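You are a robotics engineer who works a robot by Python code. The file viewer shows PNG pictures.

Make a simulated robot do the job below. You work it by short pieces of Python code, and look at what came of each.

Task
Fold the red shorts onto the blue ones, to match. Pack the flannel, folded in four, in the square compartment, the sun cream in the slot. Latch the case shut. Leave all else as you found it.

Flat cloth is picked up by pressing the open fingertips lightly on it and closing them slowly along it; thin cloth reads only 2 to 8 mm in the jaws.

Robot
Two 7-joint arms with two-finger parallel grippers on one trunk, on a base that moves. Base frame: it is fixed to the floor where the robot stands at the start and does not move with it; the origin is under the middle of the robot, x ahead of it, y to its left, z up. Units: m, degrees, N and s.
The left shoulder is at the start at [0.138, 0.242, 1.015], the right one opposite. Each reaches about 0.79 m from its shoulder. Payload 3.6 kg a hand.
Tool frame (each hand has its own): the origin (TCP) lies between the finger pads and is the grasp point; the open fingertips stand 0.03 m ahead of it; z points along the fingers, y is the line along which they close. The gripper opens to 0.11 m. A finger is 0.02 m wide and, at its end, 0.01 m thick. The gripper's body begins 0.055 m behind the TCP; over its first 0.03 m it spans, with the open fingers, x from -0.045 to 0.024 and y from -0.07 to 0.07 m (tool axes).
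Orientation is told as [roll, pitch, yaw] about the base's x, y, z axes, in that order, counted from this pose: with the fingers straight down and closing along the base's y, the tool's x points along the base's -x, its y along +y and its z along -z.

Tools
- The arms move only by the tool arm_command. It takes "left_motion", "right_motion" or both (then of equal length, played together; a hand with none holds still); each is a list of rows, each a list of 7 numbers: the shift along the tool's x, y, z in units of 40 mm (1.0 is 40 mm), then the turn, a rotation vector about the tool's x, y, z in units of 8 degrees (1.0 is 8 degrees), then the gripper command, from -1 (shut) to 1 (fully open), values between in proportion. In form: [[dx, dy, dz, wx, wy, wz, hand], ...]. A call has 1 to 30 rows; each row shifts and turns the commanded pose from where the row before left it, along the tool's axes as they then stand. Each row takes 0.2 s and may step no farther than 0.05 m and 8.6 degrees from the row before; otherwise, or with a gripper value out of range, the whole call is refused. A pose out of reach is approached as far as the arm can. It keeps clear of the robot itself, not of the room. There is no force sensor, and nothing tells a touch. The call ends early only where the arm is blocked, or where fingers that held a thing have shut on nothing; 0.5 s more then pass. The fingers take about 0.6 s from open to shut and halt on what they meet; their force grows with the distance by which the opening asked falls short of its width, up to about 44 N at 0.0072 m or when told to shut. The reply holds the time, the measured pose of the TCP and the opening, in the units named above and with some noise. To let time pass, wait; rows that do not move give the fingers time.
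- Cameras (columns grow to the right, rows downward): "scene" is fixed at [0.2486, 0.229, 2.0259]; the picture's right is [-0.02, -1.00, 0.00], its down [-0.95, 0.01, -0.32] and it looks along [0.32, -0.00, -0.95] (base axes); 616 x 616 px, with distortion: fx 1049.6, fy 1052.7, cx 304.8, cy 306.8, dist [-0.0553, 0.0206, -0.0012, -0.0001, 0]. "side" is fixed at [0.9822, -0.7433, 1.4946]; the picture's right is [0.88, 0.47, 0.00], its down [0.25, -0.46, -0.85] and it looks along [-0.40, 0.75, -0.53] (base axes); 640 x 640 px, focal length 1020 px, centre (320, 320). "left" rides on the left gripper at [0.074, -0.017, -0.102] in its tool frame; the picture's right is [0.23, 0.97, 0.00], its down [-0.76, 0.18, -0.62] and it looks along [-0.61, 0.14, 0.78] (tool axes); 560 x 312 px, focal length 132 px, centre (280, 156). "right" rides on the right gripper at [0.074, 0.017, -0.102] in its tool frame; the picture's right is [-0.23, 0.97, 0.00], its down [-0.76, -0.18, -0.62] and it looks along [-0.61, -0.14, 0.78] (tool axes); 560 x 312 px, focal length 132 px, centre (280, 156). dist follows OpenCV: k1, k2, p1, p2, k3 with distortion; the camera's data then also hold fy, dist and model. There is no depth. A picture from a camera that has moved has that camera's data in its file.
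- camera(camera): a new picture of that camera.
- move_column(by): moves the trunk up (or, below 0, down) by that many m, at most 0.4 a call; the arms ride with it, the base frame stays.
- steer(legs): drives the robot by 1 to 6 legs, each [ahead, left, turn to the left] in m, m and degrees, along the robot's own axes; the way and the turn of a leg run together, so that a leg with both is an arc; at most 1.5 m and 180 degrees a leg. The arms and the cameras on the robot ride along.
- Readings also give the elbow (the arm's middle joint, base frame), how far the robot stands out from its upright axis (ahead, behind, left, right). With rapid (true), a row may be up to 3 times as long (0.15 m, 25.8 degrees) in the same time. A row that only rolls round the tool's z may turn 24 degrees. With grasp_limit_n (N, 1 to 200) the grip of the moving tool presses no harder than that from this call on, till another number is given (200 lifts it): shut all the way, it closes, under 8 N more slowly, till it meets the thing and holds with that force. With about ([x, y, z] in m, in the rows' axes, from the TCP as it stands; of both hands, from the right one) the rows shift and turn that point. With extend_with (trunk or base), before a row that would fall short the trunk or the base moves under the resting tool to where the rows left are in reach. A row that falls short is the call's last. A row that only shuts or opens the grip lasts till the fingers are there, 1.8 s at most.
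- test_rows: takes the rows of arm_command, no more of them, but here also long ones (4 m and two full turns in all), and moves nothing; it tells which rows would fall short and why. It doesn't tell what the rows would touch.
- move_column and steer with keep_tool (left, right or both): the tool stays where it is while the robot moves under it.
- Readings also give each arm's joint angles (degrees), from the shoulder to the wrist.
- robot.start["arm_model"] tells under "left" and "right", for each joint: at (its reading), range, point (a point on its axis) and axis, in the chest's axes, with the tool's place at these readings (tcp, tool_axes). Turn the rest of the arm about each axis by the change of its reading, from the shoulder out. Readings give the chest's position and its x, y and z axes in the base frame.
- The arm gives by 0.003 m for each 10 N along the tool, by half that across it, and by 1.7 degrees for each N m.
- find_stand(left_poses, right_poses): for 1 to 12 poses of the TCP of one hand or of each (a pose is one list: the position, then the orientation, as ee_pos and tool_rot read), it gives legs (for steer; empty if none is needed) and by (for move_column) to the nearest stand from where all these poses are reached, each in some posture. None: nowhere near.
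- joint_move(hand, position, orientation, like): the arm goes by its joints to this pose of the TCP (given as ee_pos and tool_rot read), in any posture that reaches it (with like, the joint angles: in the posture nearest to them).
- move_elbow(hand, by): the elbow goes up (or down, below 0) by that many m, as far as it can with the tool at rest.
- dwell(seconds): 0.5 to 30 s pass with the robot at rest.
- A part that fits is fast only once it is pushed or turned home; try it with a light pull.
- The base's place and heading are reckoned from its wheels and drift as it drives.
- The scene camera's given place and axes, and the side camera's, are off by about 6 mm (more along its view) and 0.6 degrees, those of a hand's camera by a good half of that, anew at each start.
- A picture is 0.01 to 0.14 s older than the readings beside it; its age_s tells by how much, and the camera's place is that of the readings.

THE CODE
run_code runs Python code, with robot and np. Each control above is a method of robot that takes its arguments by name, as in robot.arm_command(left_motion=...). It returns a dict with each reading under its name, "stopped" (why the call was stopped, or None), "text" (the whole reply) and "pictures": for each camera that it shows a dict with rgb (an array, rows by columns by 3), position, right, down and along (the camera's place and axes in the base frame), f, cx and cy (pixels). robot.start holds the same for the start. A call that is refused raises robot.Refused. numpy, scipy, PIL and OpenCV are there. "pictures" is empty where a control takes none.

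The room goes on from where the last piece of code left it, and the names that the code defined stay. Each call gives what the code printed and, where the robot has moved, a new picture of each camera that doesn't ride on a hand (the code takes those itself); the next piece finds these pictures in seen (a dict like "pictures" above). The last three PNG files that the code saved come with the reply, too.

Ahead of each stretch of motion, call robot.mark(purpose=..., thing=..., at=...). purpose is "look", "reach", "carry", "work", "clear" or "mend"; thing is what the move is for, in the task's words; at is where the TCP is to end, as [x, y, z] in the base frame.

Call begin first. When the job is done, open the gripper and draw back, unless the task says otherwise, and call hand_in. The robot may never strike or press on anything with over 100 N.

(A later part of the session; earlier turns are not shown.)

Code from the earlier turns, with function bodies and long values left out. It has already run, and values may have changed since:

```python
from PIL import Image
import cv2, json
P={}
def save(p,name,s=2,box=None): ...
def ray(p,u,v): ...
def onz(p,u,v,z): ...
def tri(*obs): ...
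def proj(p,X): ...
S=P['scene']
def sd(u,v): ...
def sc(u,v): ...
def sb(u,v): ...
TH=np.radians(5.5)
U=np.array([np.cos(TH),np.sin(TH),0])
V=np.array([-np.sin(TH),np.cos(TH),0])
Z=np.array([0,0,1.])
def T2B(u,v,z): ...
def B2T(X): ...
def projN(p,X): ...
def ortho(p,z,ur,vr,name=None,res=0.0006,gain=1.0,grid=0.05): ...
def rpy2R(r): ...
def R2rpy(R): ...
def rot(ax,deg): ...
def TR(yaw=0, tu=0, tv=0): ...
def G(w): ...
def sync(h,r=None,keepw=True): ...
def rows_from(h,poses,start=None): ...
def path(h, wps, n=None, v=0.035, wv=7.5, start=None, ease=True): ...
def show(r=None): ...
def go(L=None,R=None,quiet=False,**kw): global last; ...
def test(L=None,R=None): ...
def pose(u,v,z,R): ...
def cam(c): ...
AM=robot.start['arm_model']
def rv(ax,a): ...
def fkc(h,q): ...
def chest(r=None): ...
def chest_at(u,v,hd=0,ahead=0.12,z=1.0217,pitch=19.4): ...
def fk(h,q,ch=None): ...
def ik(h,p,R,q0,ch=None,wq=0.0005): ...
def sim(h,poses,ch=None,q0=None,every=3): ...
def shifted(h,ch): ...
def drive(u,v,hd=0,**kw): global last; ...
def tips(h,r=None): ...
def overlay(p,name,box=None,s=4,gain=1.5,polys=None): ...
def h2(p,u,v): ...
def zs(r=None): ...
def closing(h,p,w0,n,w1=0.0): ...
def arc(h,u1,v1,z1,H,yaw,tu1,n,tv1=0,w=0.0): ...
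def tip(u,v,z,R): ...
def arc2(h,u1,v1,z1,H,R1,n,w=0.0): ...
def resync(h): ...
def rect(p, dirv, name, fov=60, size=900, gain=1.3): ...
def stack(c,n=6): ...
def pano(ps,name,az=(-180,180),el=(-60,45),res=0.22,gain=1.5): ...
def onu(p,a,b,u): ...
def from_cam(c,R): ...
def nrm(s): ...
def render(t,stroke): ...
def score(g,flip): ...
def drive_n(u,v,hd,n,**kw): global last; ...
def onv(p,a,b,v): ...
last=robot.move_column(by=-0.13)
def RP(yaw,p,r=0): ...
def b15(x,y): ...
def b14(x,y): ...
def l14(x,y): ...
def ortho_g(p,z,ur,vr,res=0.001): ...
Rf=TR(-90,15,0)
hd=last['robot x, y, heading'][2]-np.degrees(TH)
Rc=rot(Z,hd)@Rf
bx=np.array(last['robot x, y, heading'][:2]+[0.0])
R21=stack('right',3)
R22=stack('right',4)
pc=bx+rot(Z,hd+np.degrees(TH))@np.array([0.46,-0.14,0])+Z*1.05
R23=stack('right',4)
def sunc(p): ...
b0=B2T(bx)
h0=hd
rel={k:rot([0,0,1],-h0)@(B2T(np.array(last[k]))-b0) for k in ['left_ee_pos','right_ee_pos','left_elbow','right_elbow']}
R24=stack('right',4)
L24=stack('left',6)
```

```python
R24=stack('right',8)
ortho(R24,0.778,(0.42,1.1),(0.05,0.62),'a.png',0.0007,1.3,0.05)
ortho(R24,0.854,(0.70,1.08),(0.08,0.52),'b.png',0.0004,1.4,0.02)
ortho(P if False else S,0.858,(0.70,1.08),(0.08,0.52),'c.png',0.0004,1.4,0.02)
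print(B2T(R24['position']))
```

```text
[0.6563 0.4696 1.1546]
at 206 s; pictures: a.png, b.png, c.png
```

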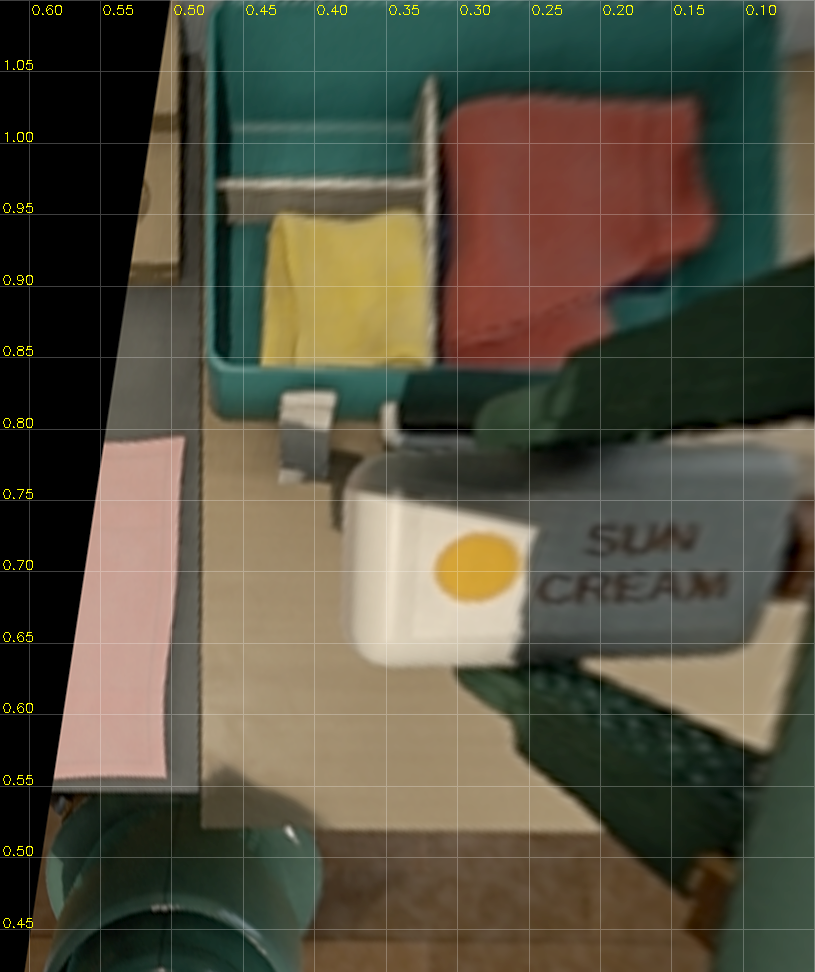

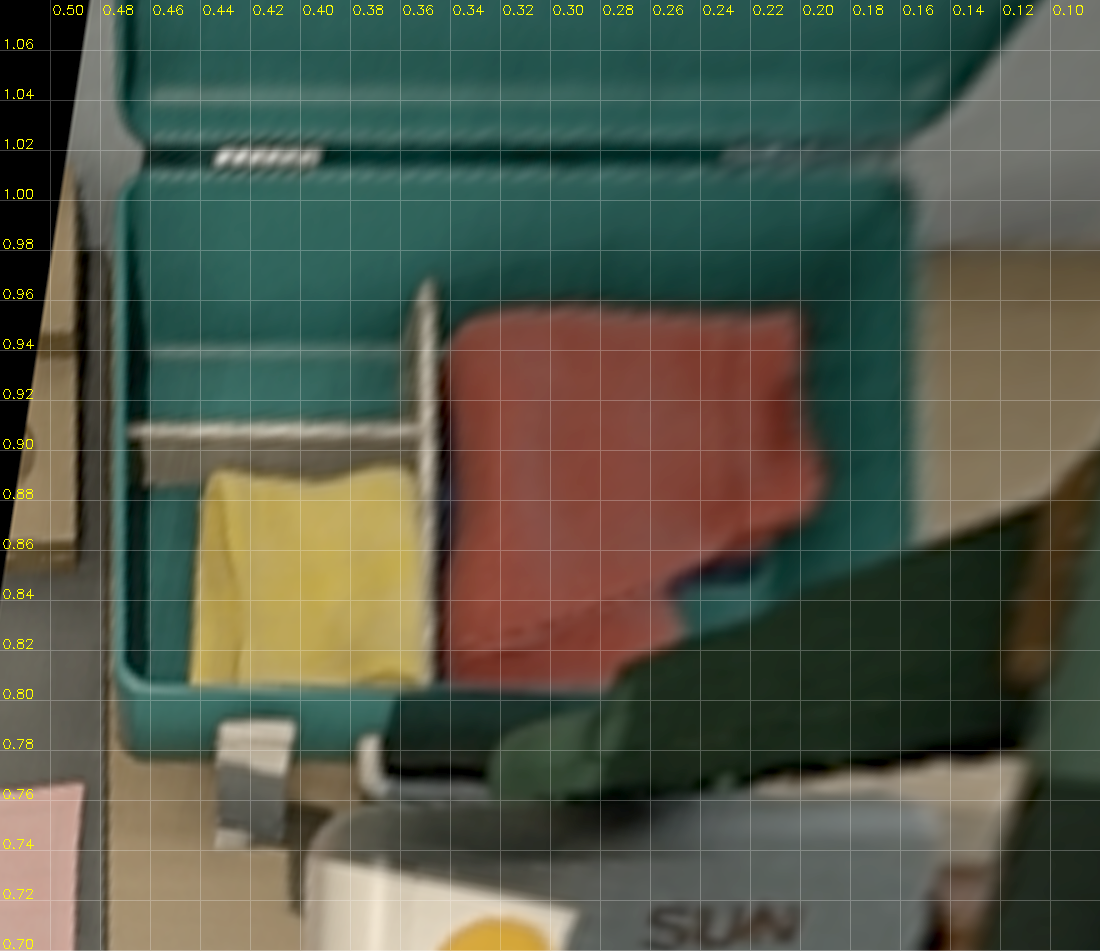

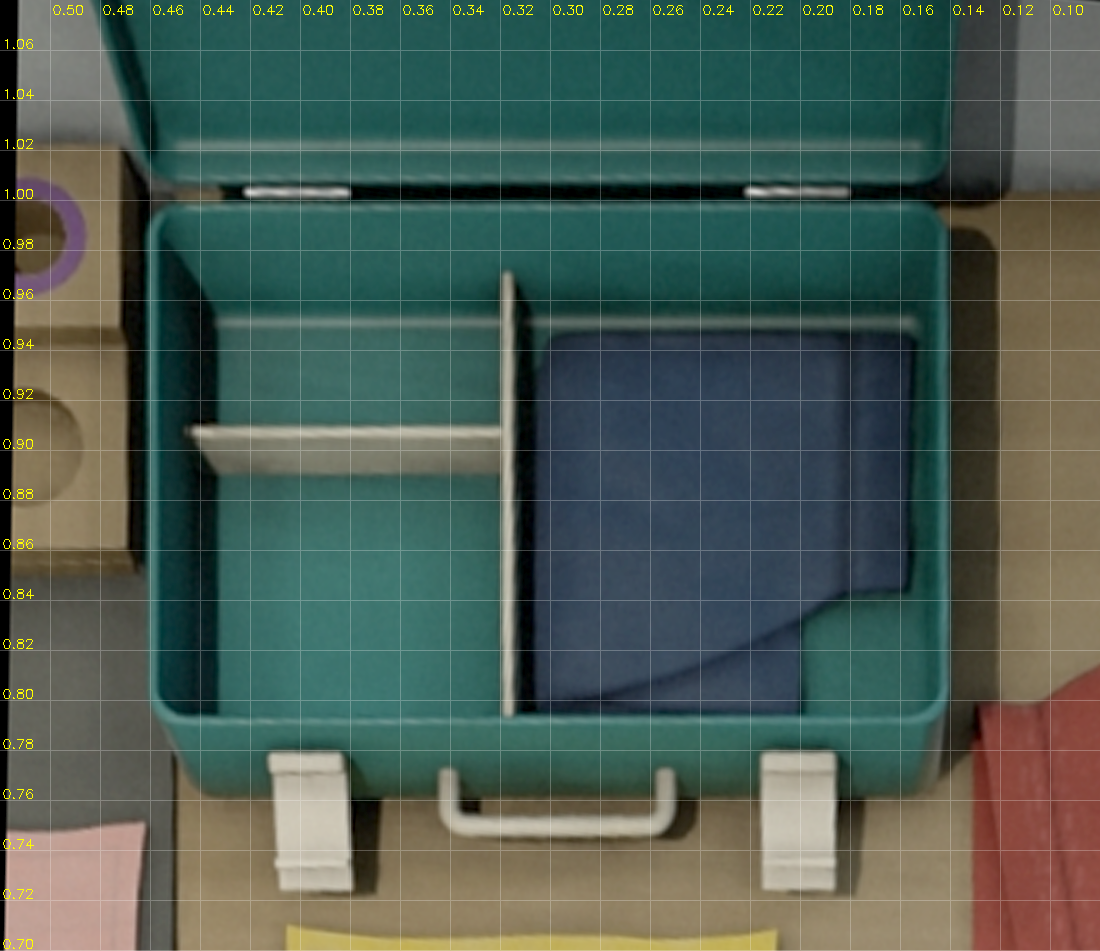

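```python
L24=stack('left',10)
overlay(L24,'a.png',box=(125,55,240,150),s=10,gain=1.4,polys=[])
overlay(R24,'b.png',box=(440,80,560,200),s=8,gain=1.4,polys=[])
rect(R24,T2B(1.03,0.3,0.97)-R24['position'],'c.png',fov=60,size=1000,gain=1.5)
```

```text
at 206 s; pictures: a.png, b.png, c.png
```

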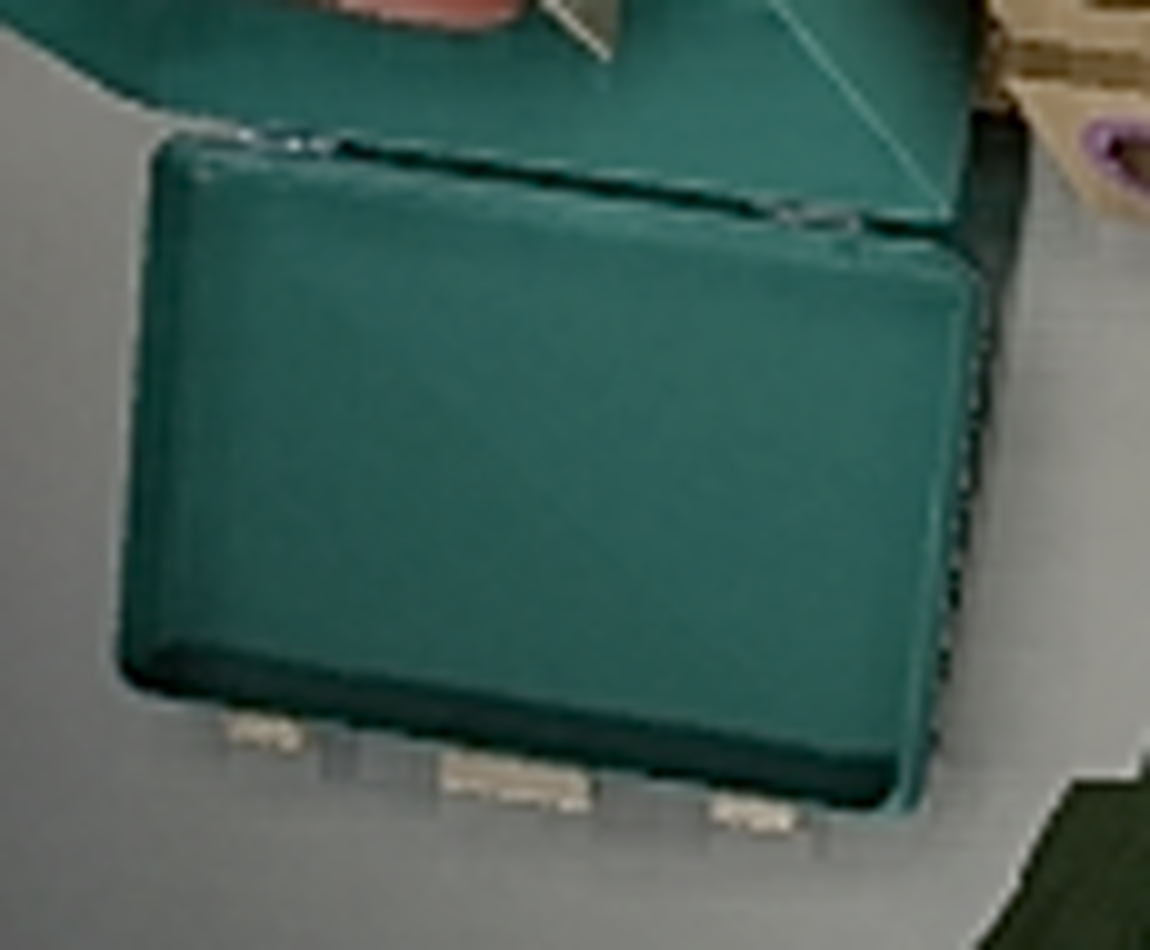

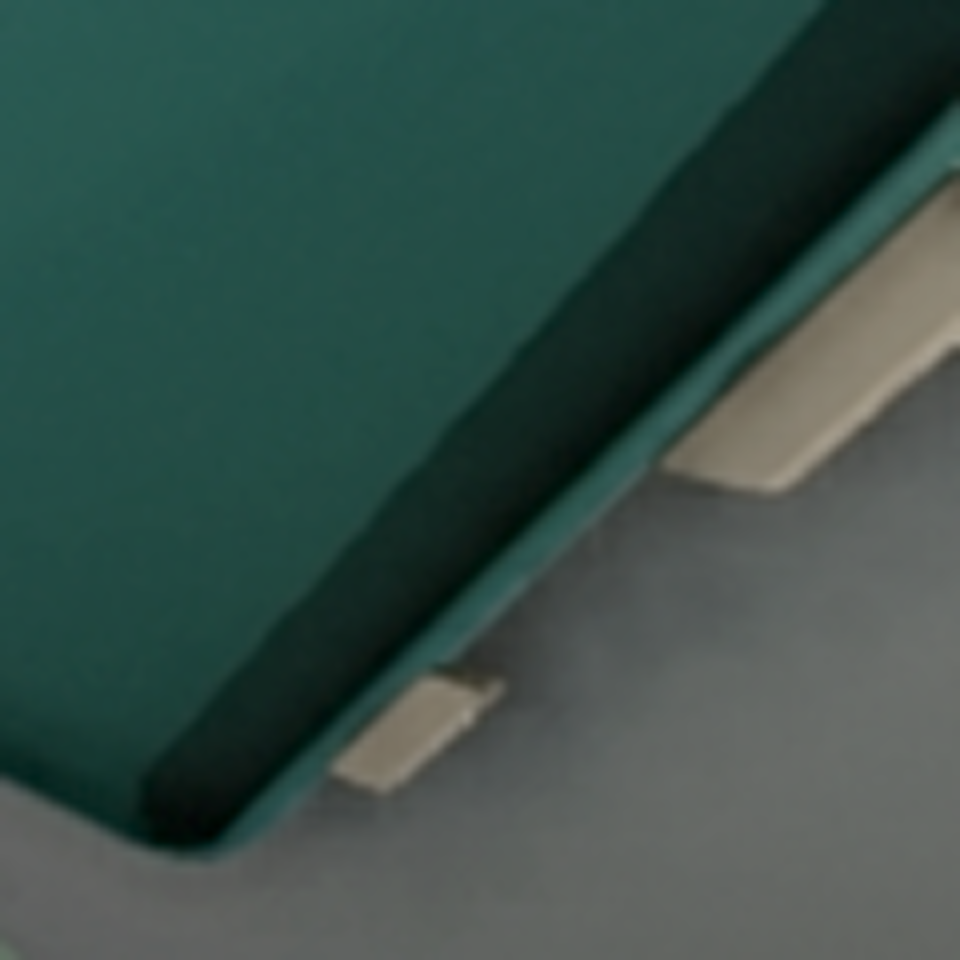

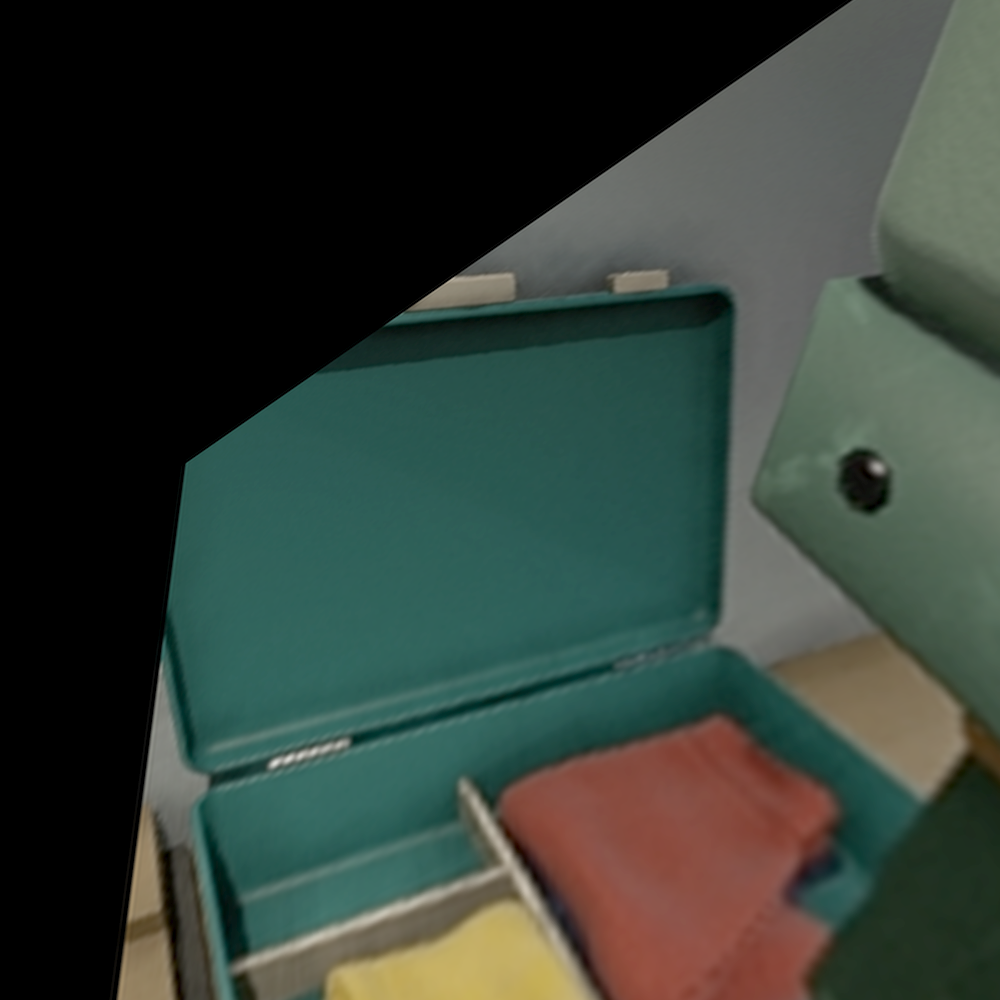

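```python
def r24(x,y): return (R24,440+(x+.5)/8-.5,80+(y+.5)/8-.5)
def l24(x,y): return (L24,125+(x+.5)/10-.5,55+(y+.5)/10-.5)
for nm,obs in [('tab top right',[r24(780,490),l24(438,790)]),('tab base right',[r24(660,465),l24(445,755)]),('catch top right',[r24(385,793),l24(225,738)]),('catch top left',[r24(470,715),l24(300,750)]),('lid corner',[r24(200,858),l24(125,685)]),('hingeL',[h2(R24,804,103),l24(818,215)]),('hingeR',[h2(R24,761,265),l24(287,143)])]:
    X,e=tri(*obs);print(nm,B2T(X).round(4),np.round(e,4))
vc=0.3145
for nm,px,v in [('tab top right',r24(780,490),vc-0.03),('tab base',r24(660,465),vc-0.03),('catch tr',r24(385,793),vc-0.115),('catch tl',r24(470,715),vc-0.085),('catch tl back',r24(503,683),vc-0.085),('catch base l',r24(425,675),vc-0.085)]:
    print(nm,B2T(onv(*px,v)).round(4))
for uu in (1.04,1.05,1.06):
    print(uu,[B2T(onu(*l24(x,y),uu)).round(3) for x,y in [(438,790),(592,810),(225,738),(300,750),(712,820),(795,830)]])
for ub,vb in [(0.24,0.54),(0.24,0.52),(0.25,0.50)]:
    ch=chest_at(ub,vb,1.0,ahead=0.097,z=1.0798,pitch=15.1)
    q,e,a=ik('right',tip(0.976,0.41,0.825,Rf),Rf,np.array(last['right_joint angles']),ch);print(ub,vb,q.round(),e,a)
print(AM['right']['range'])
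```

```text
tab top right [0.9888 0.3109 1.0873] [0.0057 0.0057]
tab base right [0.9929 0.3076 1.075 ] [0.0064 0.0064]
catch top right [0.9821 0.2366 1.0835] [0.0072 0.0072]
catch top left [0.9927 0.2528 1.082 ] [0.0063 0.0063]
lid corner [0.9748 0.2063 1.0725] [0.0085 0.0085]
hingeL [0.9905 0.4149 0.8674] [0.0079 0.0079]
hingeR [0.9887 0.2184 0.8705] [0.0101 0.0101]
tab top right [1.0725 0.1826 1.0815]
tab base [1.0702 0.1828 1.0692]
catch tr [1.0549 0.0989 1.0788]
catch tl [1.0518 0.1293 1.0797]
catch tl back [1.0674 0.1278 1.0763]
catch base l [1.0595 0.1285 1.0691]
1.04 [array([1.06 , 0.156, 1.081]), array([1.066, 0.221, 1.078]), array([1.051, 0.062, 1.075]), array([1.054, 0.095, 1.074]), array([1.071, 0.27 , 1.074]), array([1.074, 0.304, 1.072])]
1.05 [array([1.069, 0.145, 1.08 ]), array([1.075, 0.211, 1.078]), array([1.06 , 0.049, 1.074]), array([1.063, 0.083, 1.074]), array([1.08 , 0.262, 1.073]), array([1.083, 0.296, 1.072])]
1.06 [array([1.078, 0.134, 1.08 ]), array([1.084, 0.202, 1.077]), array([1.068, 0.036, 1.074]), array([1.072, 0.071, 1.074]), array([1.089, 0.253, 1.073]), array([1.093, 0.288, 1.071])]
0.24 0.54 [  96.   13.  -77.   48. -142.   96.  -83.] 1.4615502167993538e-06 0.00030475711351027557
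0.24 0.52 [  96.    9.  -77.   46. -142.   96.  -82.] 1.6264086755999768e-06 0.00034487894999186443
0.25 0.5 [  96.    9.  -78.   49. -143.   97.  -79.] 1.4458030694203594e-06 0.0002970206026528811
[[-66.0, 170.0], [-23.0, 147.0], [-147.0, 147.0], [2.0, 144.0], [-164.0, 164.0], [-164.0, 164.0], [-172.0, 172.0]]
at 206 s; pictures: none, as the robot has not moved
```

```python
def onT(p,x,y,ax,val):
    o,d=ray(p,x,y);o=B2T(o);d=np.array([d@U,d@V,d[2]]);return o+d*(val-o[ax])/d[ax]
for nm,px,v in [('tab top right',r24(780,490),vc-0.03),('tab base',r24(660,465),vc-0.03),('catch tr',r24(385,793),vc-0.115),('catch tl',r24(470,715),vc-0.085),('catch tl back',r24(503,683),vc-0.085),('catch base l',r24(425,675),vc-0.085),('lid right edge top',r24(130,828),0.155),('lid right edge mid',r24(0,772),0.155),('lid r low',h2(R24,775,301),0.155)]:
    print(nm,onT(*px,1,v).round(4))
for uu in (1.0,1.02,1.04,1.06):
    print(uu,[onT(*l24(x,y),0,uu).round(3) for x,y in [(438,790),(592,810),(225,738),(300,750),(712,820),(795,830)]])
print('hinges left cam',[onT(*l24(x,y),2,0.86).round(3) for x,y in [(240,135),(335,150),(775,210),(865,222)]])
print('hinges right cam',[onT(*h2(R24,x,y),2,0.856).round(3) for x,y in [(809,82),(799,126),(764,250),(757,283)]])
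def orthoU(p,u,vr,zr,name=None,res=0.0004,gain=1.4,grid=0.02,lean=0,z0=0.856):
    zs_=np.arange(zr[1],zr[0],-res);vs=np.arange(vr[1],vr[0],-res);zz,vv=np.meshgrid(zs_,vs,indexing='ij')
    X=(u+(zz-z0)*np.tan(np.radians(lean)))[...,None]*U+vv[...,None]*V+zz[...,None]*Z
    a,b=projN(p,X);im=cv2.remap(p['rgb'],a.astype(np.float32),b.astype(np.float32),cv2.INTER_CUBIC)
    im=np.clip(255*(im/255.)**(1/gain),0,255).astype(np.uint8);ov=im.copy()
    for z in np.arange(np.ceil(zr[0]/grid)*grid,zr[1],grid):
        r=int(round((zr[1]-z)/res));cv2.line(ov,(0,r),(im.shape[1],r),(255,255,255),1)
        for I in (im,ov): cv2.putText(I,'%.2f'%z,(2,r-2),0,0.45,(255,255,0),1)
    for v in np.arange(np.ceil(vr[0]/grid)*grid,vr[1],grid):
        c=int(round((vr[1]-v)/res));cv2.line(ov,(c,0),(c,im.shape[0]),(255,255,255),1)
        for I in (im,ov): cv2.putText(I,'%.2f'%v,(c+2,14),0,0.45,(255,255,0),1)
    im=cv2.addWeighted(im,0.75,ov,0.25,0)
    if name: Image.fromarray(im).save(name)
    return im
orthoU(R24,1.017,(0.1,0.52),(0.83,1.11),'a.png',lean=8)
orthoU(L24,1.017,(0.1,0.52),(0.83,1.11),'b.png',lean=8)
```

```text
tab top right [1.05   0.2845 1.0815]
tab base [1.0477 0.2845 1.0692]
catch tr [1.0405 0.1995 1.0788]
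catch tl [1.0346 0.2295 1.0797]
catch tl back [1.0503 0.2295 1.0763]
catch base l [1.0423 0.2295 1.0691]
lid right edge top [1.0421 0.155  1.0513]
lid right edge mid [1.0362 0.155  1.0247]
lid r low [1.0229 0.155  0.8948]
1.0 [array([1.   , 0.296, 1.082]), array([1.   , 0.356, 1.079]), array([1.   , 0.21 , 1.076]), array([1.   , 0.24 , 1.076]), array([1.   , 0.402, 1.075]), array([1.   , 0.433, 1.074])]
1.02 [array([1.02 , 0.276, 1.081]), array([1.02 , 0.339, 1.079]), array([1.02 , 0.186, 1.076]), array([1.02 , 0.218, 1.075]), array([1.02 , 0.387, 1.075]), array([1.02 , 0.42 , 1.073])]
1.04 [array([1.04 , 0.257, 1.081]), array([1.04 , 0.322, 1.078]), array([1.04 , 0.162, 1.075]), array([1.04 , 0.195, 1.074]), array([1.04 , 0.371, 1.074]), array([1.04 , 0.406, 1.072])]
1.06 [array([1.06 , 0.237, 1.08 ]), array([1.06 , 0.305, 1.077]), array([1.06 , 0.139, 1.074]), array([1.06 , 0.173, 1.074]), array([1.06 , 0.356, 1.073]), array([1.06 , 0.392, 1.071])]
hinges left cam [array([0.989, 0.187, 0.86 ]), array([0.99 , 0.223, 0.86 ]), array([0.99 , 0.393, 0.86 ]), array([0.99 , 0.427, 0.86 ])]
hinges right cam [array([1.015, 0.433, 0.856]), array([1.018, 0.392, 0.856]), array([1.018, 0.231, 0.856]), array([1.024, 0.168, 0.856])]
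at 206 s; pictures: a.png, b.png
```

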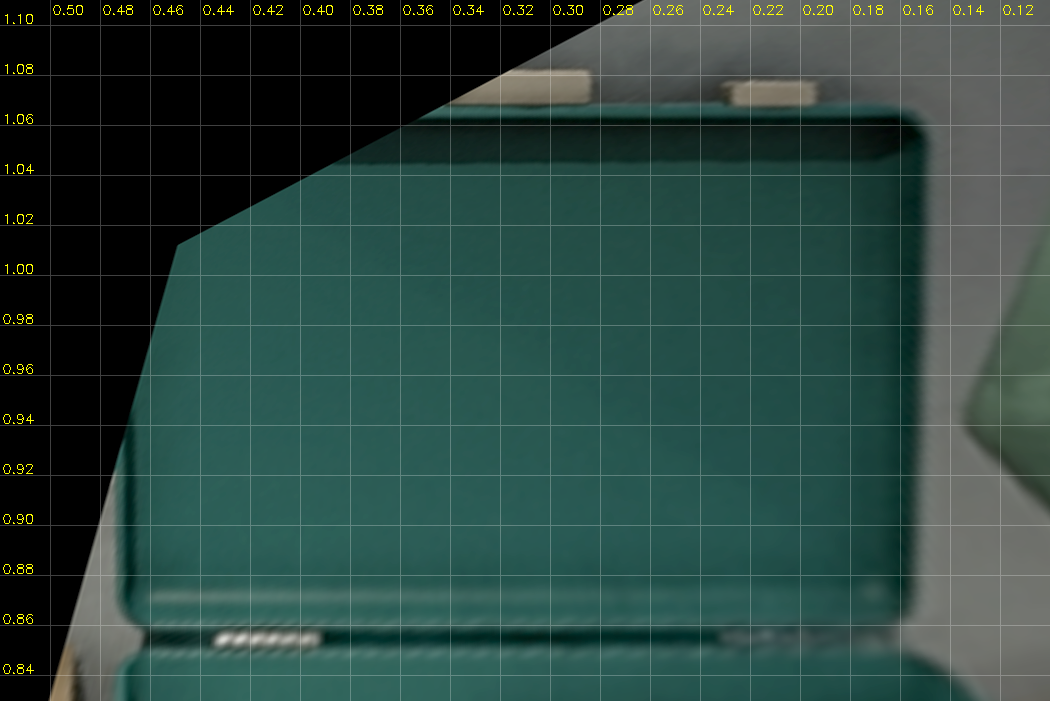

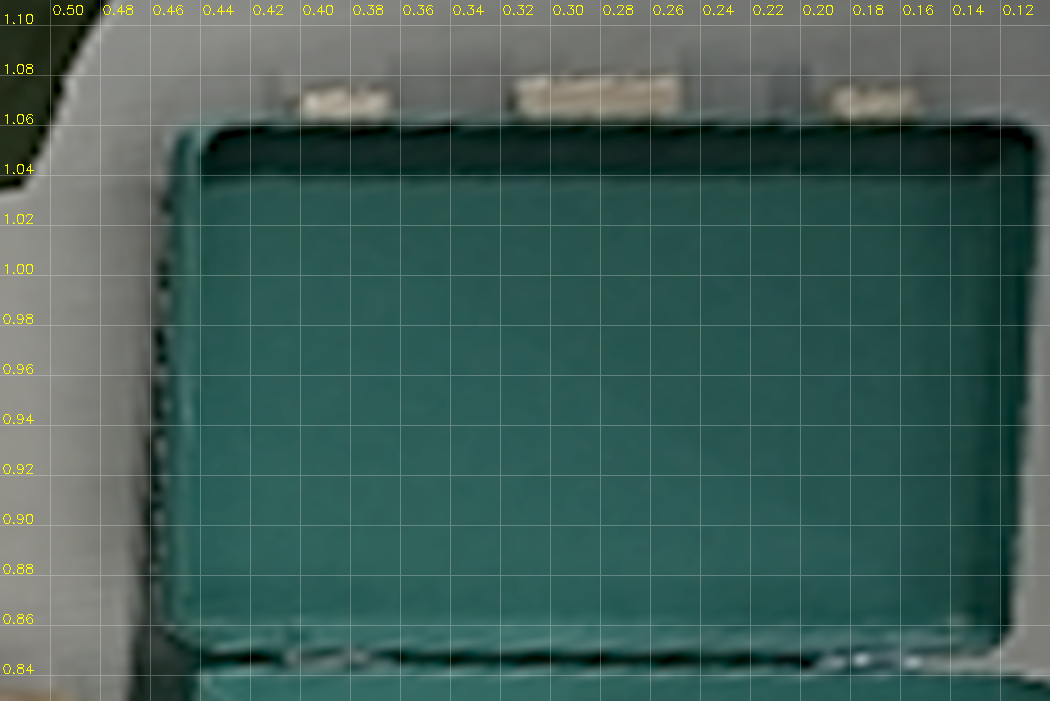

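```python
ch=chest_at(0.24,0.52,1.2,ahead=0.097,z=1.0798,pitch=15.1)
qs,e,a=ik('right',tip(0.976,0.41,0.825,Rf),Rf,np.array(last['right_joint angles']),ch)
HU,HZ=1.017,0.855
def lidpt(phi,r,n): 
    c,s=np.cos(np.radians(phi)),np.sin(np.radians(phi));return HU-r*c+n*s,HZ+r*s+n*c
for yaw in (0,-180):
    print('yaw',yaw)
    poses=[]
    st=[tip(0.976,0.41,0.825,Rf),Rf,0.05]
    p1=35 if yaw==0 else 45
    u,z=lidpt(96,0.222,0.008)
    Ra=TR(yaw,p1,0);Rm=TR(-90+(yaw+90)/2,(15+p1)/2,0)
    poses=path('right',[(tip(0.93,0.37,0.98,Rm),Rm,0.08),(tip(u,0.3145,z,Ra),Ra,0.08)],start=st)
    for phi in np.linspace(96,0,13):
        u,z=lidpt(phi,0.222,0.008);R_=TR(yaw,p1+(55-p1)*(96-phi)/96,0);poses.append((tip(u,0.3145,z,R_),R_,0))
    R_=TR(yaw,50,0)
    poses+=path('right',[(tip(0.73,0.2145,0.80,R_),R_,0),(tip(0.78,0.2145,0.87,R_),R_,0),(tip(0.73,0.4145,0.80,R_),R_,0)],start=list(poses[-1]))
    sim('right',poses,ch,qs,every=3)
```

```text
yaw 0
0 [0.9591 0.4076 0.8674] [  97.   13.  -78.   53. -142.   98.  -82.] err 0.0 0.0 elb [0.67 0.24 1.04]
3 [0.9261 0.3909 0.9414] [ 105.   24.  -82.   74. -141.  104.  -95.] err 0.0 0.0 elb [0.66 0.19 1.08]
6 [0.9175 0.372  1.002 ] [ 113.   29.  -84.   80. -137.  104. -113.] err 0.0 0.0 elb [0.65 0.16 1.12]
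9 [0.9376 0.3503 1.05  ] [ 119.   29.  -86.   75. -134.  102. -137.] err 0.0 0.0 elb [0.64 0.16 1.15]
12 [1.0006 0.3246 1.0885] [ 123.   22.  -91.   52. -126.   92. -167.] err 0.0 0.0 elb [0.65 0.2  1.17]
13 [1.021  0.3177 1.0962] [ 134.   15. -123.   44.  -90.   74. -171.] err 0.0021 0.9 elb [0.64 0.23 1.21]
14 [1.031  0.3145 1.0995] [ 134.   16. -123.   45.  -90.   71. -171.] err 0.0063 2.8 elb [0.64 0.23 1.21]
15 [1.031  0.3145 1.0995] [ 134.   16. -123.   45.  -90.   71. -171.] err 0.0063 2.8 elb [0.64 0.23 1.21]
18 [0.9367 0.3145 1.0916] [ 148.   31. -127.   85. -102.   65. -146.] err 0.0 0.0 elb [0.58 0.14 1.25]
21 [0.8532 0.3145 1.0465] [ 154.   41. -131.  114. -123.   64. -120.] err 0.0 0.0 elb [0.54 0.09 1.25]
24 [0.7945 0.3145 0.9719] [ 148.   46. -136.  134. -152.   71.  -98.] err 0.0 0.0 elb [0.55 0.07 1.22]
26 [0.7742 0.3145 0.9117] [ 147.   38. -146.  136. -163.   70.  -81.] err 0.0073 4.6 elb [0.57 0.1  1.23]
27 [0.7704 0.3145 0.8802] [ 143.   36. -146.  134. -163.   71.  -80.] err 0.0142 9.0 elb [0.59 0.12 1.22]
28 [0.754  0.2955 0.8625] [ 141.   43. -146.  136. -163.   69.  -86.] err 0.018 11.5 elb [0.57 0.08 1.19]
29 [0.7296 0.261  0.8379] [ 100.   77. -104.  138. -163.   67. -122.] err 0.0216 13.5 elb [ 0.47 -0.01  1.06]
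30 [0.7149 0.234  0.8249] [  -1.   62.    1.  138. -163.   68. -156.] err 0.0191 11.9 elb [0.35 0.   0.93]
31 [0.7081 0.2177 0.8199] [  -7.   58.    7.  138. -163.   68. -161.] err 0.0164 10.2 elb [0.33 0.01 0.91]
32 [0.7094 0.2144 0.8226] [  -6.   63.    5.  139. -163.   68. -155.] err 0.0153 9.5 elb [0.35 0.   0.94]
33 [0.7324 0.2135 0.8549] [  37.   82.  -37.  138. -163.   68. -134.] err 0.011 6.9 elb [ 0.41 -0.02  1.03]
34 [0.7549 0.2138 0.8865] [ 124.   80. -123.  137. -163.   67. -122.] err 0.0057 3.6 elb [ 0.45 -0.02  1.09]
35 [0.7573 0.2186 0.8892] [ 131.   77. -130.  137. -163.   67. -119.] err 0.0056 3.5 elb [ 0.46 -0.02  1.1 ]
36 [0.7577 0.2322 0.8882] [ 136.   72. -137.  137. -163.   67. -113.] err 0.0067 4.2 elb [ 0.48 -0.01  1.12]
37 [0.7566 0.254  0.885 ] [ 141.   63. -143.  138. -163.   67. -104.] err 0.0084 5.3 elb [0.51 0.01 1.15]
38 [0.7526 0.2833 0.8781] [ 143.   50. -146.  138. -163.   69.  -91.] err 0.0104 6.5 elb [0.55 0.06 1.19]
39 [0.7444 0.3195 0.8663] [ 141.   35. -146.  138. -163.   73.  -79.] err 0.012 7.4 elb [0.59 0.12 1.21]
40 [0.7305 0.3618 0.8481] [ 139.   17. -146.  137. -163.   78.  -63.] err 0.0125 7.2 elb [0.63 0.21 1.23]
41 [0.7155 0.3971 0.8296] [ 137.    3. -146.  136. -163.   82.  -52.] err 0.0113 5.9 elb [0.64 0.29 1.22]
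42 [0.707  0.4145 0.8193] [ 136.   -4. -146.  135. -163.   84.  -47.] err 0.0101 5.0 elb [0.64 0.32 1.21]
yaw -180
0 [0.9589 0.4076 0.8673] [  97.   14.  -77.   54. -143.   98.  -76.] err 0.0 0.0 elb [0.67 0.24 1.04]
3 [0.9245 0.3909 0.941 ] [  99.   25.  -72.   78. -150.  107.  -50.] err 0.0 0.0 elb [0.66 0.18 1.05]
6 [0.9152 0.372  1.0009] [ 102.   29.  -68.   86. -156.  113.  -32.] err 0.0 0.0 elb [0.65 0.16 1.07]
9 [0.9348 0.3503 1.048 ] [ 102.   30.  -61.   84. -160.  113.  -18.] err 0.0 0.0 elb [0.65 0.15 1.07]
12 [0.9969 0.3246 1.0856] [ 104.   24.  -56.   68. -163.  103.   -6.] err 0.0 0.0 elb [0.66 0.18 1.09]
15 [1.0269 0.3145 1.0962] [ 106.   20.  -54.   57. -163.   97.   -1.] err 0.0 0.0 elb [0.66 0.2  1.1 ]
18 [0.9339 0.3145 1.0889] [ 102.   37.  -59.   93. -163.  107.   13.] err 0.0 0.0 elb [0.63 0.12 1.08]
21 [0.8514 0.3145 1.0446] [ 101.   49.  -67.  118. -163.  107.   30.] err 0.0 0.0 elb [0.59 0.07 1.07]
24 [0.7936 0.3145 0.9709] [ 128.   55. -113.  135. -163.   87.   67.] err 0.0 0.0 elb [0.56 0.04 1.14]
25 [0.7817 0.3145 0.9418] [ 151.   40. -146.  137. -163.   70.   98.] err 0.0021 1.3 elb [0.56 0.1  1.24]
26 [0.774  0.3145 0.9114] [ 147.   38. -146.  136. -163.   70.   99.] err 0.0084 5.3 elb [0.57 0.11 1.23]
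27 [0.7704 0.3145 0.8802] [ 143.   36. -146.  134. -163.   71.  100.] err 0.0142 9.0 elb [0.59 0.12 1.22]
28 [0.754  0.2955 0.8625] [ 141.   43. -146.  136. -163.   69.   94.] err 0.018 11.5 elb [0.57 0.08 1.19]
29 [0.7296 0.261  0.8379] [ 100.   77. -104.  138. -163.   67.   58.] err 0.0216 13.6 elb [ 0.47 -0.01  1.06]
30 [0.7149 0.234  0.8249] [  -1.   62.    1.  138. -163.   68.   24.] err 0.0191 11.9 elb [0.35 0.   0.93]
31 [0.7081 0.2177 0.8199] [  -7.   58.    7.  138. -163.   68.   19.] err 0.0164 10.2 elb [0.33 0.01 0.91]
32 [0.7094 0.2144 0.8226] [  -6.   63.    5.  139. -163.   68.   25.] err 0.0153 9.5 elb [0.35 0.   0.94]
33 [0.7324 0.2135 0.8549] [  37.   82.  -37.  138. -163.   68.   46.] err 0.011 6.9 elb [ 0.41 -0.02  1.03]
34 [0.7549 0.2138 0.8865] [ 124.   80. -123.  137. -163.   67.   58.] err 0.0057 3.6 elb [ 0.45 -0.02  1.09]
35 [0.7573 0.2186 0.8892] [ 131.   77. -130.  137. -163.   67.   61.] err 0.0056 3.5 elb [ 0.46 -0.02  1.1 ]
36 [0.7577 0.2322 0.8882] [ 136.   72. -136.  137. -163.   67.   67.] err 0.0067 4.2 elb [ 0.48 -0.01  1.12]
37 [0.7566 0.254  0.885 ] [ 141.   63. -143.  138. -163.   67.   76.] err 0.0084 5.3 elb [0.51 0.01 1.15]
38 [0.7526 0.2833 0.8781] [ 143.   50. -146.  138. -163.   69.   89.] err 0.0104 6.5 elb [0.55 0.06 1.19]
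39 [0.7444 0.3195 0.8663] [ 141.   35. -146.  138. -163.   73.  102.] err 0.012 7.4 elb [0.59 0.12 1.21]
40 [0.7305 0.3618 0.8481] [ 139.   17. -146.  137. -163.   78.  117.] err 0.0125 7.2 elb [0.63 0.21 1.23]
41 [0.7155 0.3971 0.8296] [ 137.    3. -146.  136. -163.   82.  128.] err 0.0113 5.9 elb [0.64 0.29 1.22]
42 [0.707  0.4145 0.8193] [ 136.   -4. -146.  135. -163.   84.  133.] err 0.0101 5.0 elb [0.64 0.32 1.21]
at 206 s; pictures: none, as the robot has not moved
```

```python
Rf=TR(-90,18,8)
pf=tip(0.975,0.411,0.83,Rf)
pre=pf+Z*0.055-U*0.015
Rq=path('right',[(T2B(0.86,0.40,1.0),None,0.0),(pre,Rf,0.0)],v=0.03)
sim('right',Rq+path('right',[(pf,Rf,0.0)],start=list(Rq[-1])));t=test(None,Rq+path('right',[(pf,Rf,0.0)],start=list(Rq[-1])))
```

```text
0 [0.6836 0.3954 1.0496] [ 116.   36.  -72.  116. -136.  134.  -60.] err 0.0 0.0 elb [0.58 0.13 1.14]
3 [0.7702 0.3967 1.0349] [ 114.   31.  -76.   97. -138.  127.  -70.] err 0.0 0.0 elb [0.6  0.15 1.13]
6 [0.8461 0.3993 1.0064] [ 111.   24.  -78.   78. -140.  118.  -78.] err 0.0 0.0 elb [0.62 0.19 1.11]
9 [0.9114 0.4033 0.961 ] [ 105.   17.  -75.   59. -139.  106.  -83.] err 0.0 0.0 elb [0.63 0.22 1.08]
12 [0.9507 0.407  0.9133] [ 100.   10.  -71.   42. -138.   94.  -86.] err 0.0 0.0 elb [0.63 0.26 1.06]
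15 [0.962 0.407 0.872] [  97.    6.  -70.   32. -137.   88.  -89.] err 0.0 0.0 elb [0.63 0.28 1.04]
16 [0.9657 0.407  0.8583] [  97.    4.  -69.   27. -137.   86.  -91.] err 0.0 0.0 elb [0.63 0.29 1.04]
every row is in reach
at 206 s; pictures: scene, side
```

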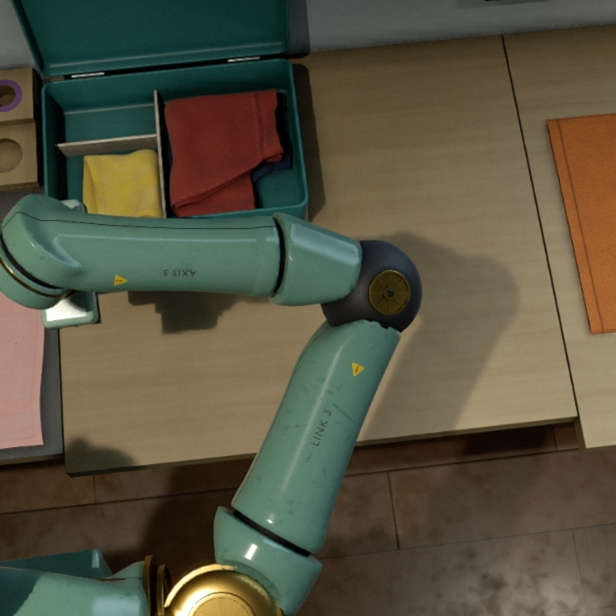

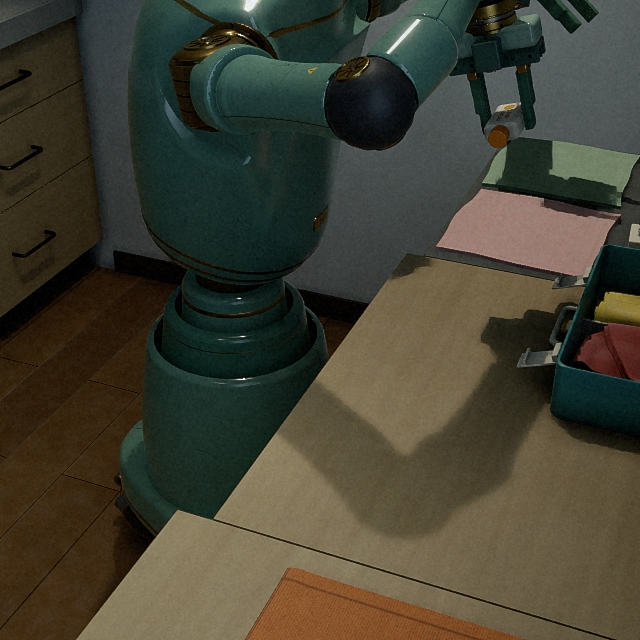

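```python
robot.mark(purpose='carry',thing='sun cream',at=[float(x) for x in pf])
go(None,Rq)
R25=stack('right',8);print(sunc(R25))
overlay(R25,'a.png',box=(170,0,420,200),s=4,gain=1.5)
ortho(R25,0.816,(0.88,1.05),(0.30,0.50),'b.png',0.0002,1.5,0.01)
ortho(R25,0.854,(0.88,1.05),(0.30,0.50),'c.png',0.0002,1.5,0.01)
print(B2T(R25['position']))
```

```text
left T [0.6759 0.737  1.0899] err mm [ 0.3  0.2 -0.1] rot [0.6, -51.9, -7.1] w 0.0582 q [110.2, 61.7, -60.8, 141.0, 104.0, -106.2, 97.6] elbow [0.4731 1.0316 1.1039]
right T [0.9503 0.4066 0.9132] err mm [-0.4 -0.4 -0.1] rot [18.0, 7.8, -84.8] w 0.0429 q [100.9, 11.0, -73.0, 43.0, -136.1, 94.0, -85.0] elbow [0.6315 0.2566 1.06  ]
t 208.7 base [0.1476, 0.5375, 6.7] chest [0.2451, 0.5498, 1.0793] stopped None
(np.float64(275.64), np.float64(129.38), np.int64(201))
[0.9352 0.4667 1.0263]
at 209 s; pictures: scene, side, a.png, b.png, c.png
```

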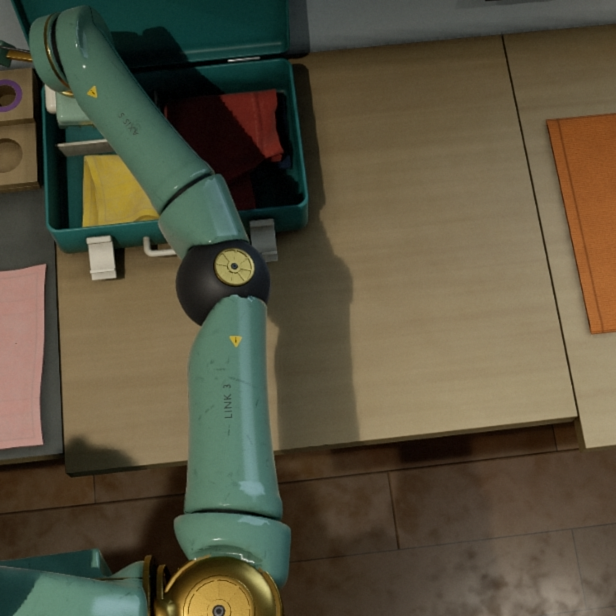

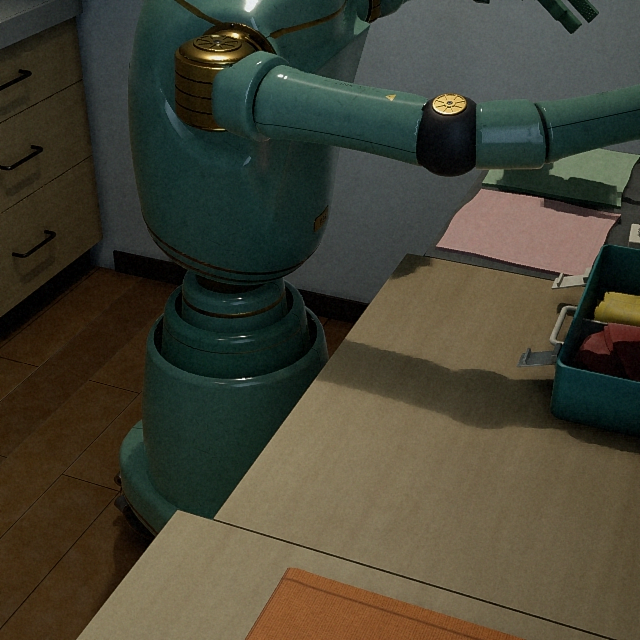

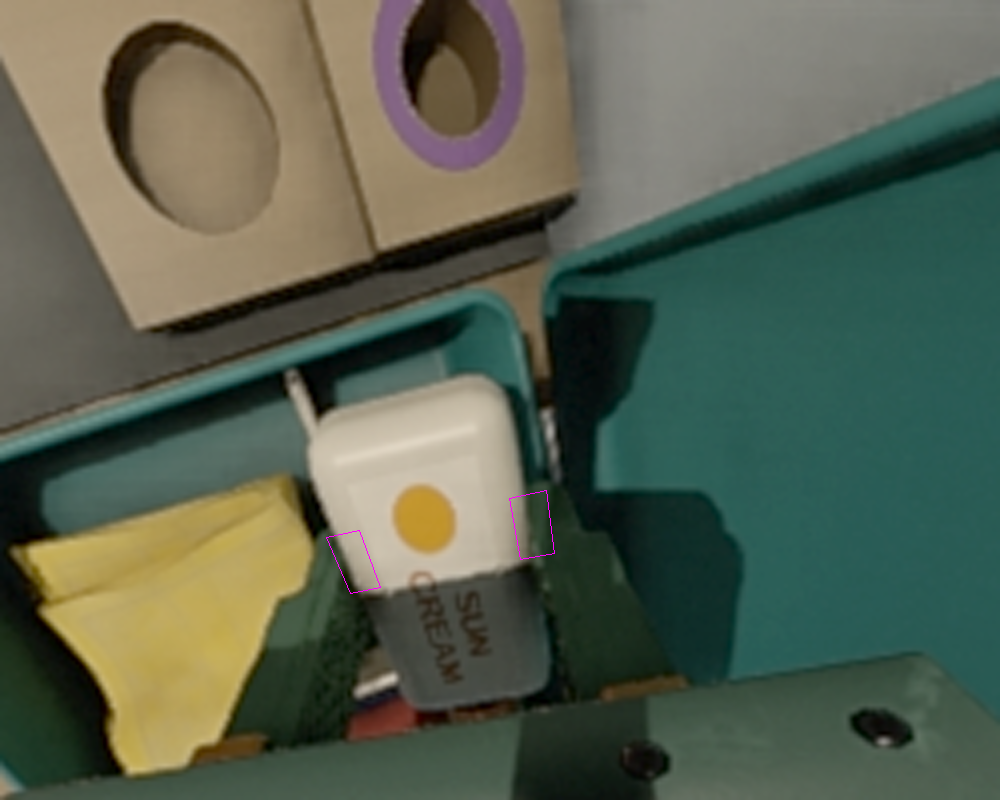

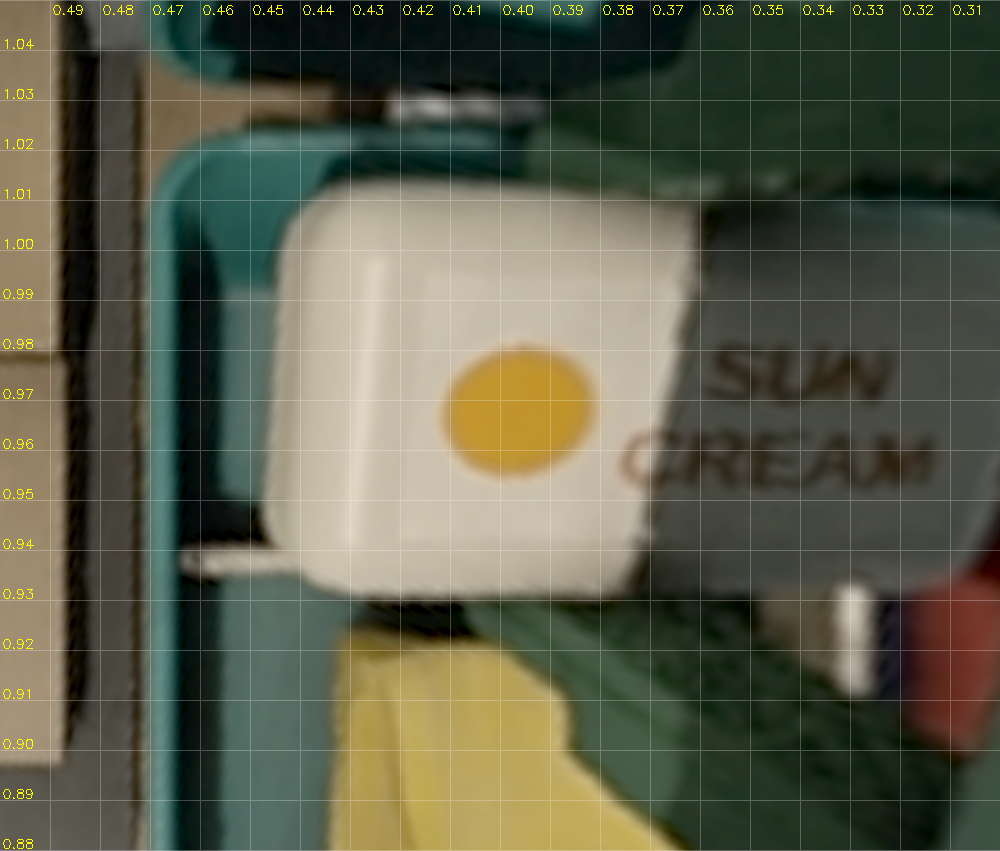

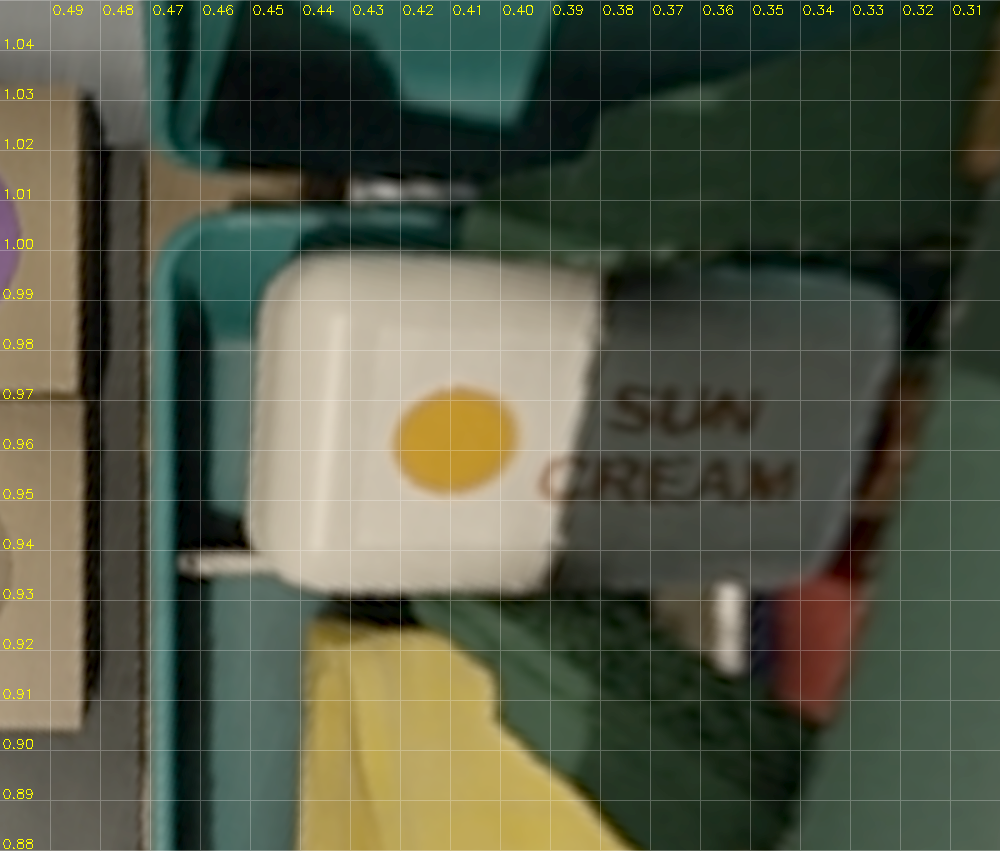

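```python
pf=tip(0.9682,0.407,0.8275,Rf)
robot.mark(purpose='carry',thing='sun cream',at=[float(x) for x in pf])
go(None,path('right',[(pf+Z*0.025-U*0.003,Rf,0.0),(pf,Rf,0.0)],v=0.012))
R26=stack('right',8);print(sunc(R26),zs())
overlay(R26,'a.png',box=(200,30,380,200),s=6,gain=1.6)
ortho(R26,0.815,(0.88,1.05),(0.30,0.50),'b.png',0.0002,1.5,0.01)
ortho(R26,0.853,(0.88,1.05),(0.30,0.50),'c.png',0.0002,1.5,0.01)
print(B2T(R26['position']))
```

```text
left T [0.6759 0.7368 1.0899] err mm [ 0.4 -0.  -0.1] rot [0.6, -51.9, -7.1] w 0.0582 q [110.2, 61.7, -60.8, 141.0, 104.0, -106.2, 97.6] elbow [0.4731 1.0316 1.1039]
right T [0.9589 0.4024 0.8557] err mm [-0.  -0.6 -0.1] rot [18.0, 7.8, -84.7] w 0.0429 q [96.1, 8.4, -72.4, 36.2, -135.2, 86.3, -86.2] elbow [0.6306 0.2707 1.034 ]
t 210.4 base [0.1476, 0.5375, 6.7] chest [0.2452, 0.5497, 1.0793] stopped None
(np.float64(275.64), np.float64(129.38), np.int64(201)) [np.float64(-0.1), np.float64(-0.1)]
[0.9439 0.4624 0.9688]
at 210 s; pictures: scene, side, a.png, b.png, c.png
```

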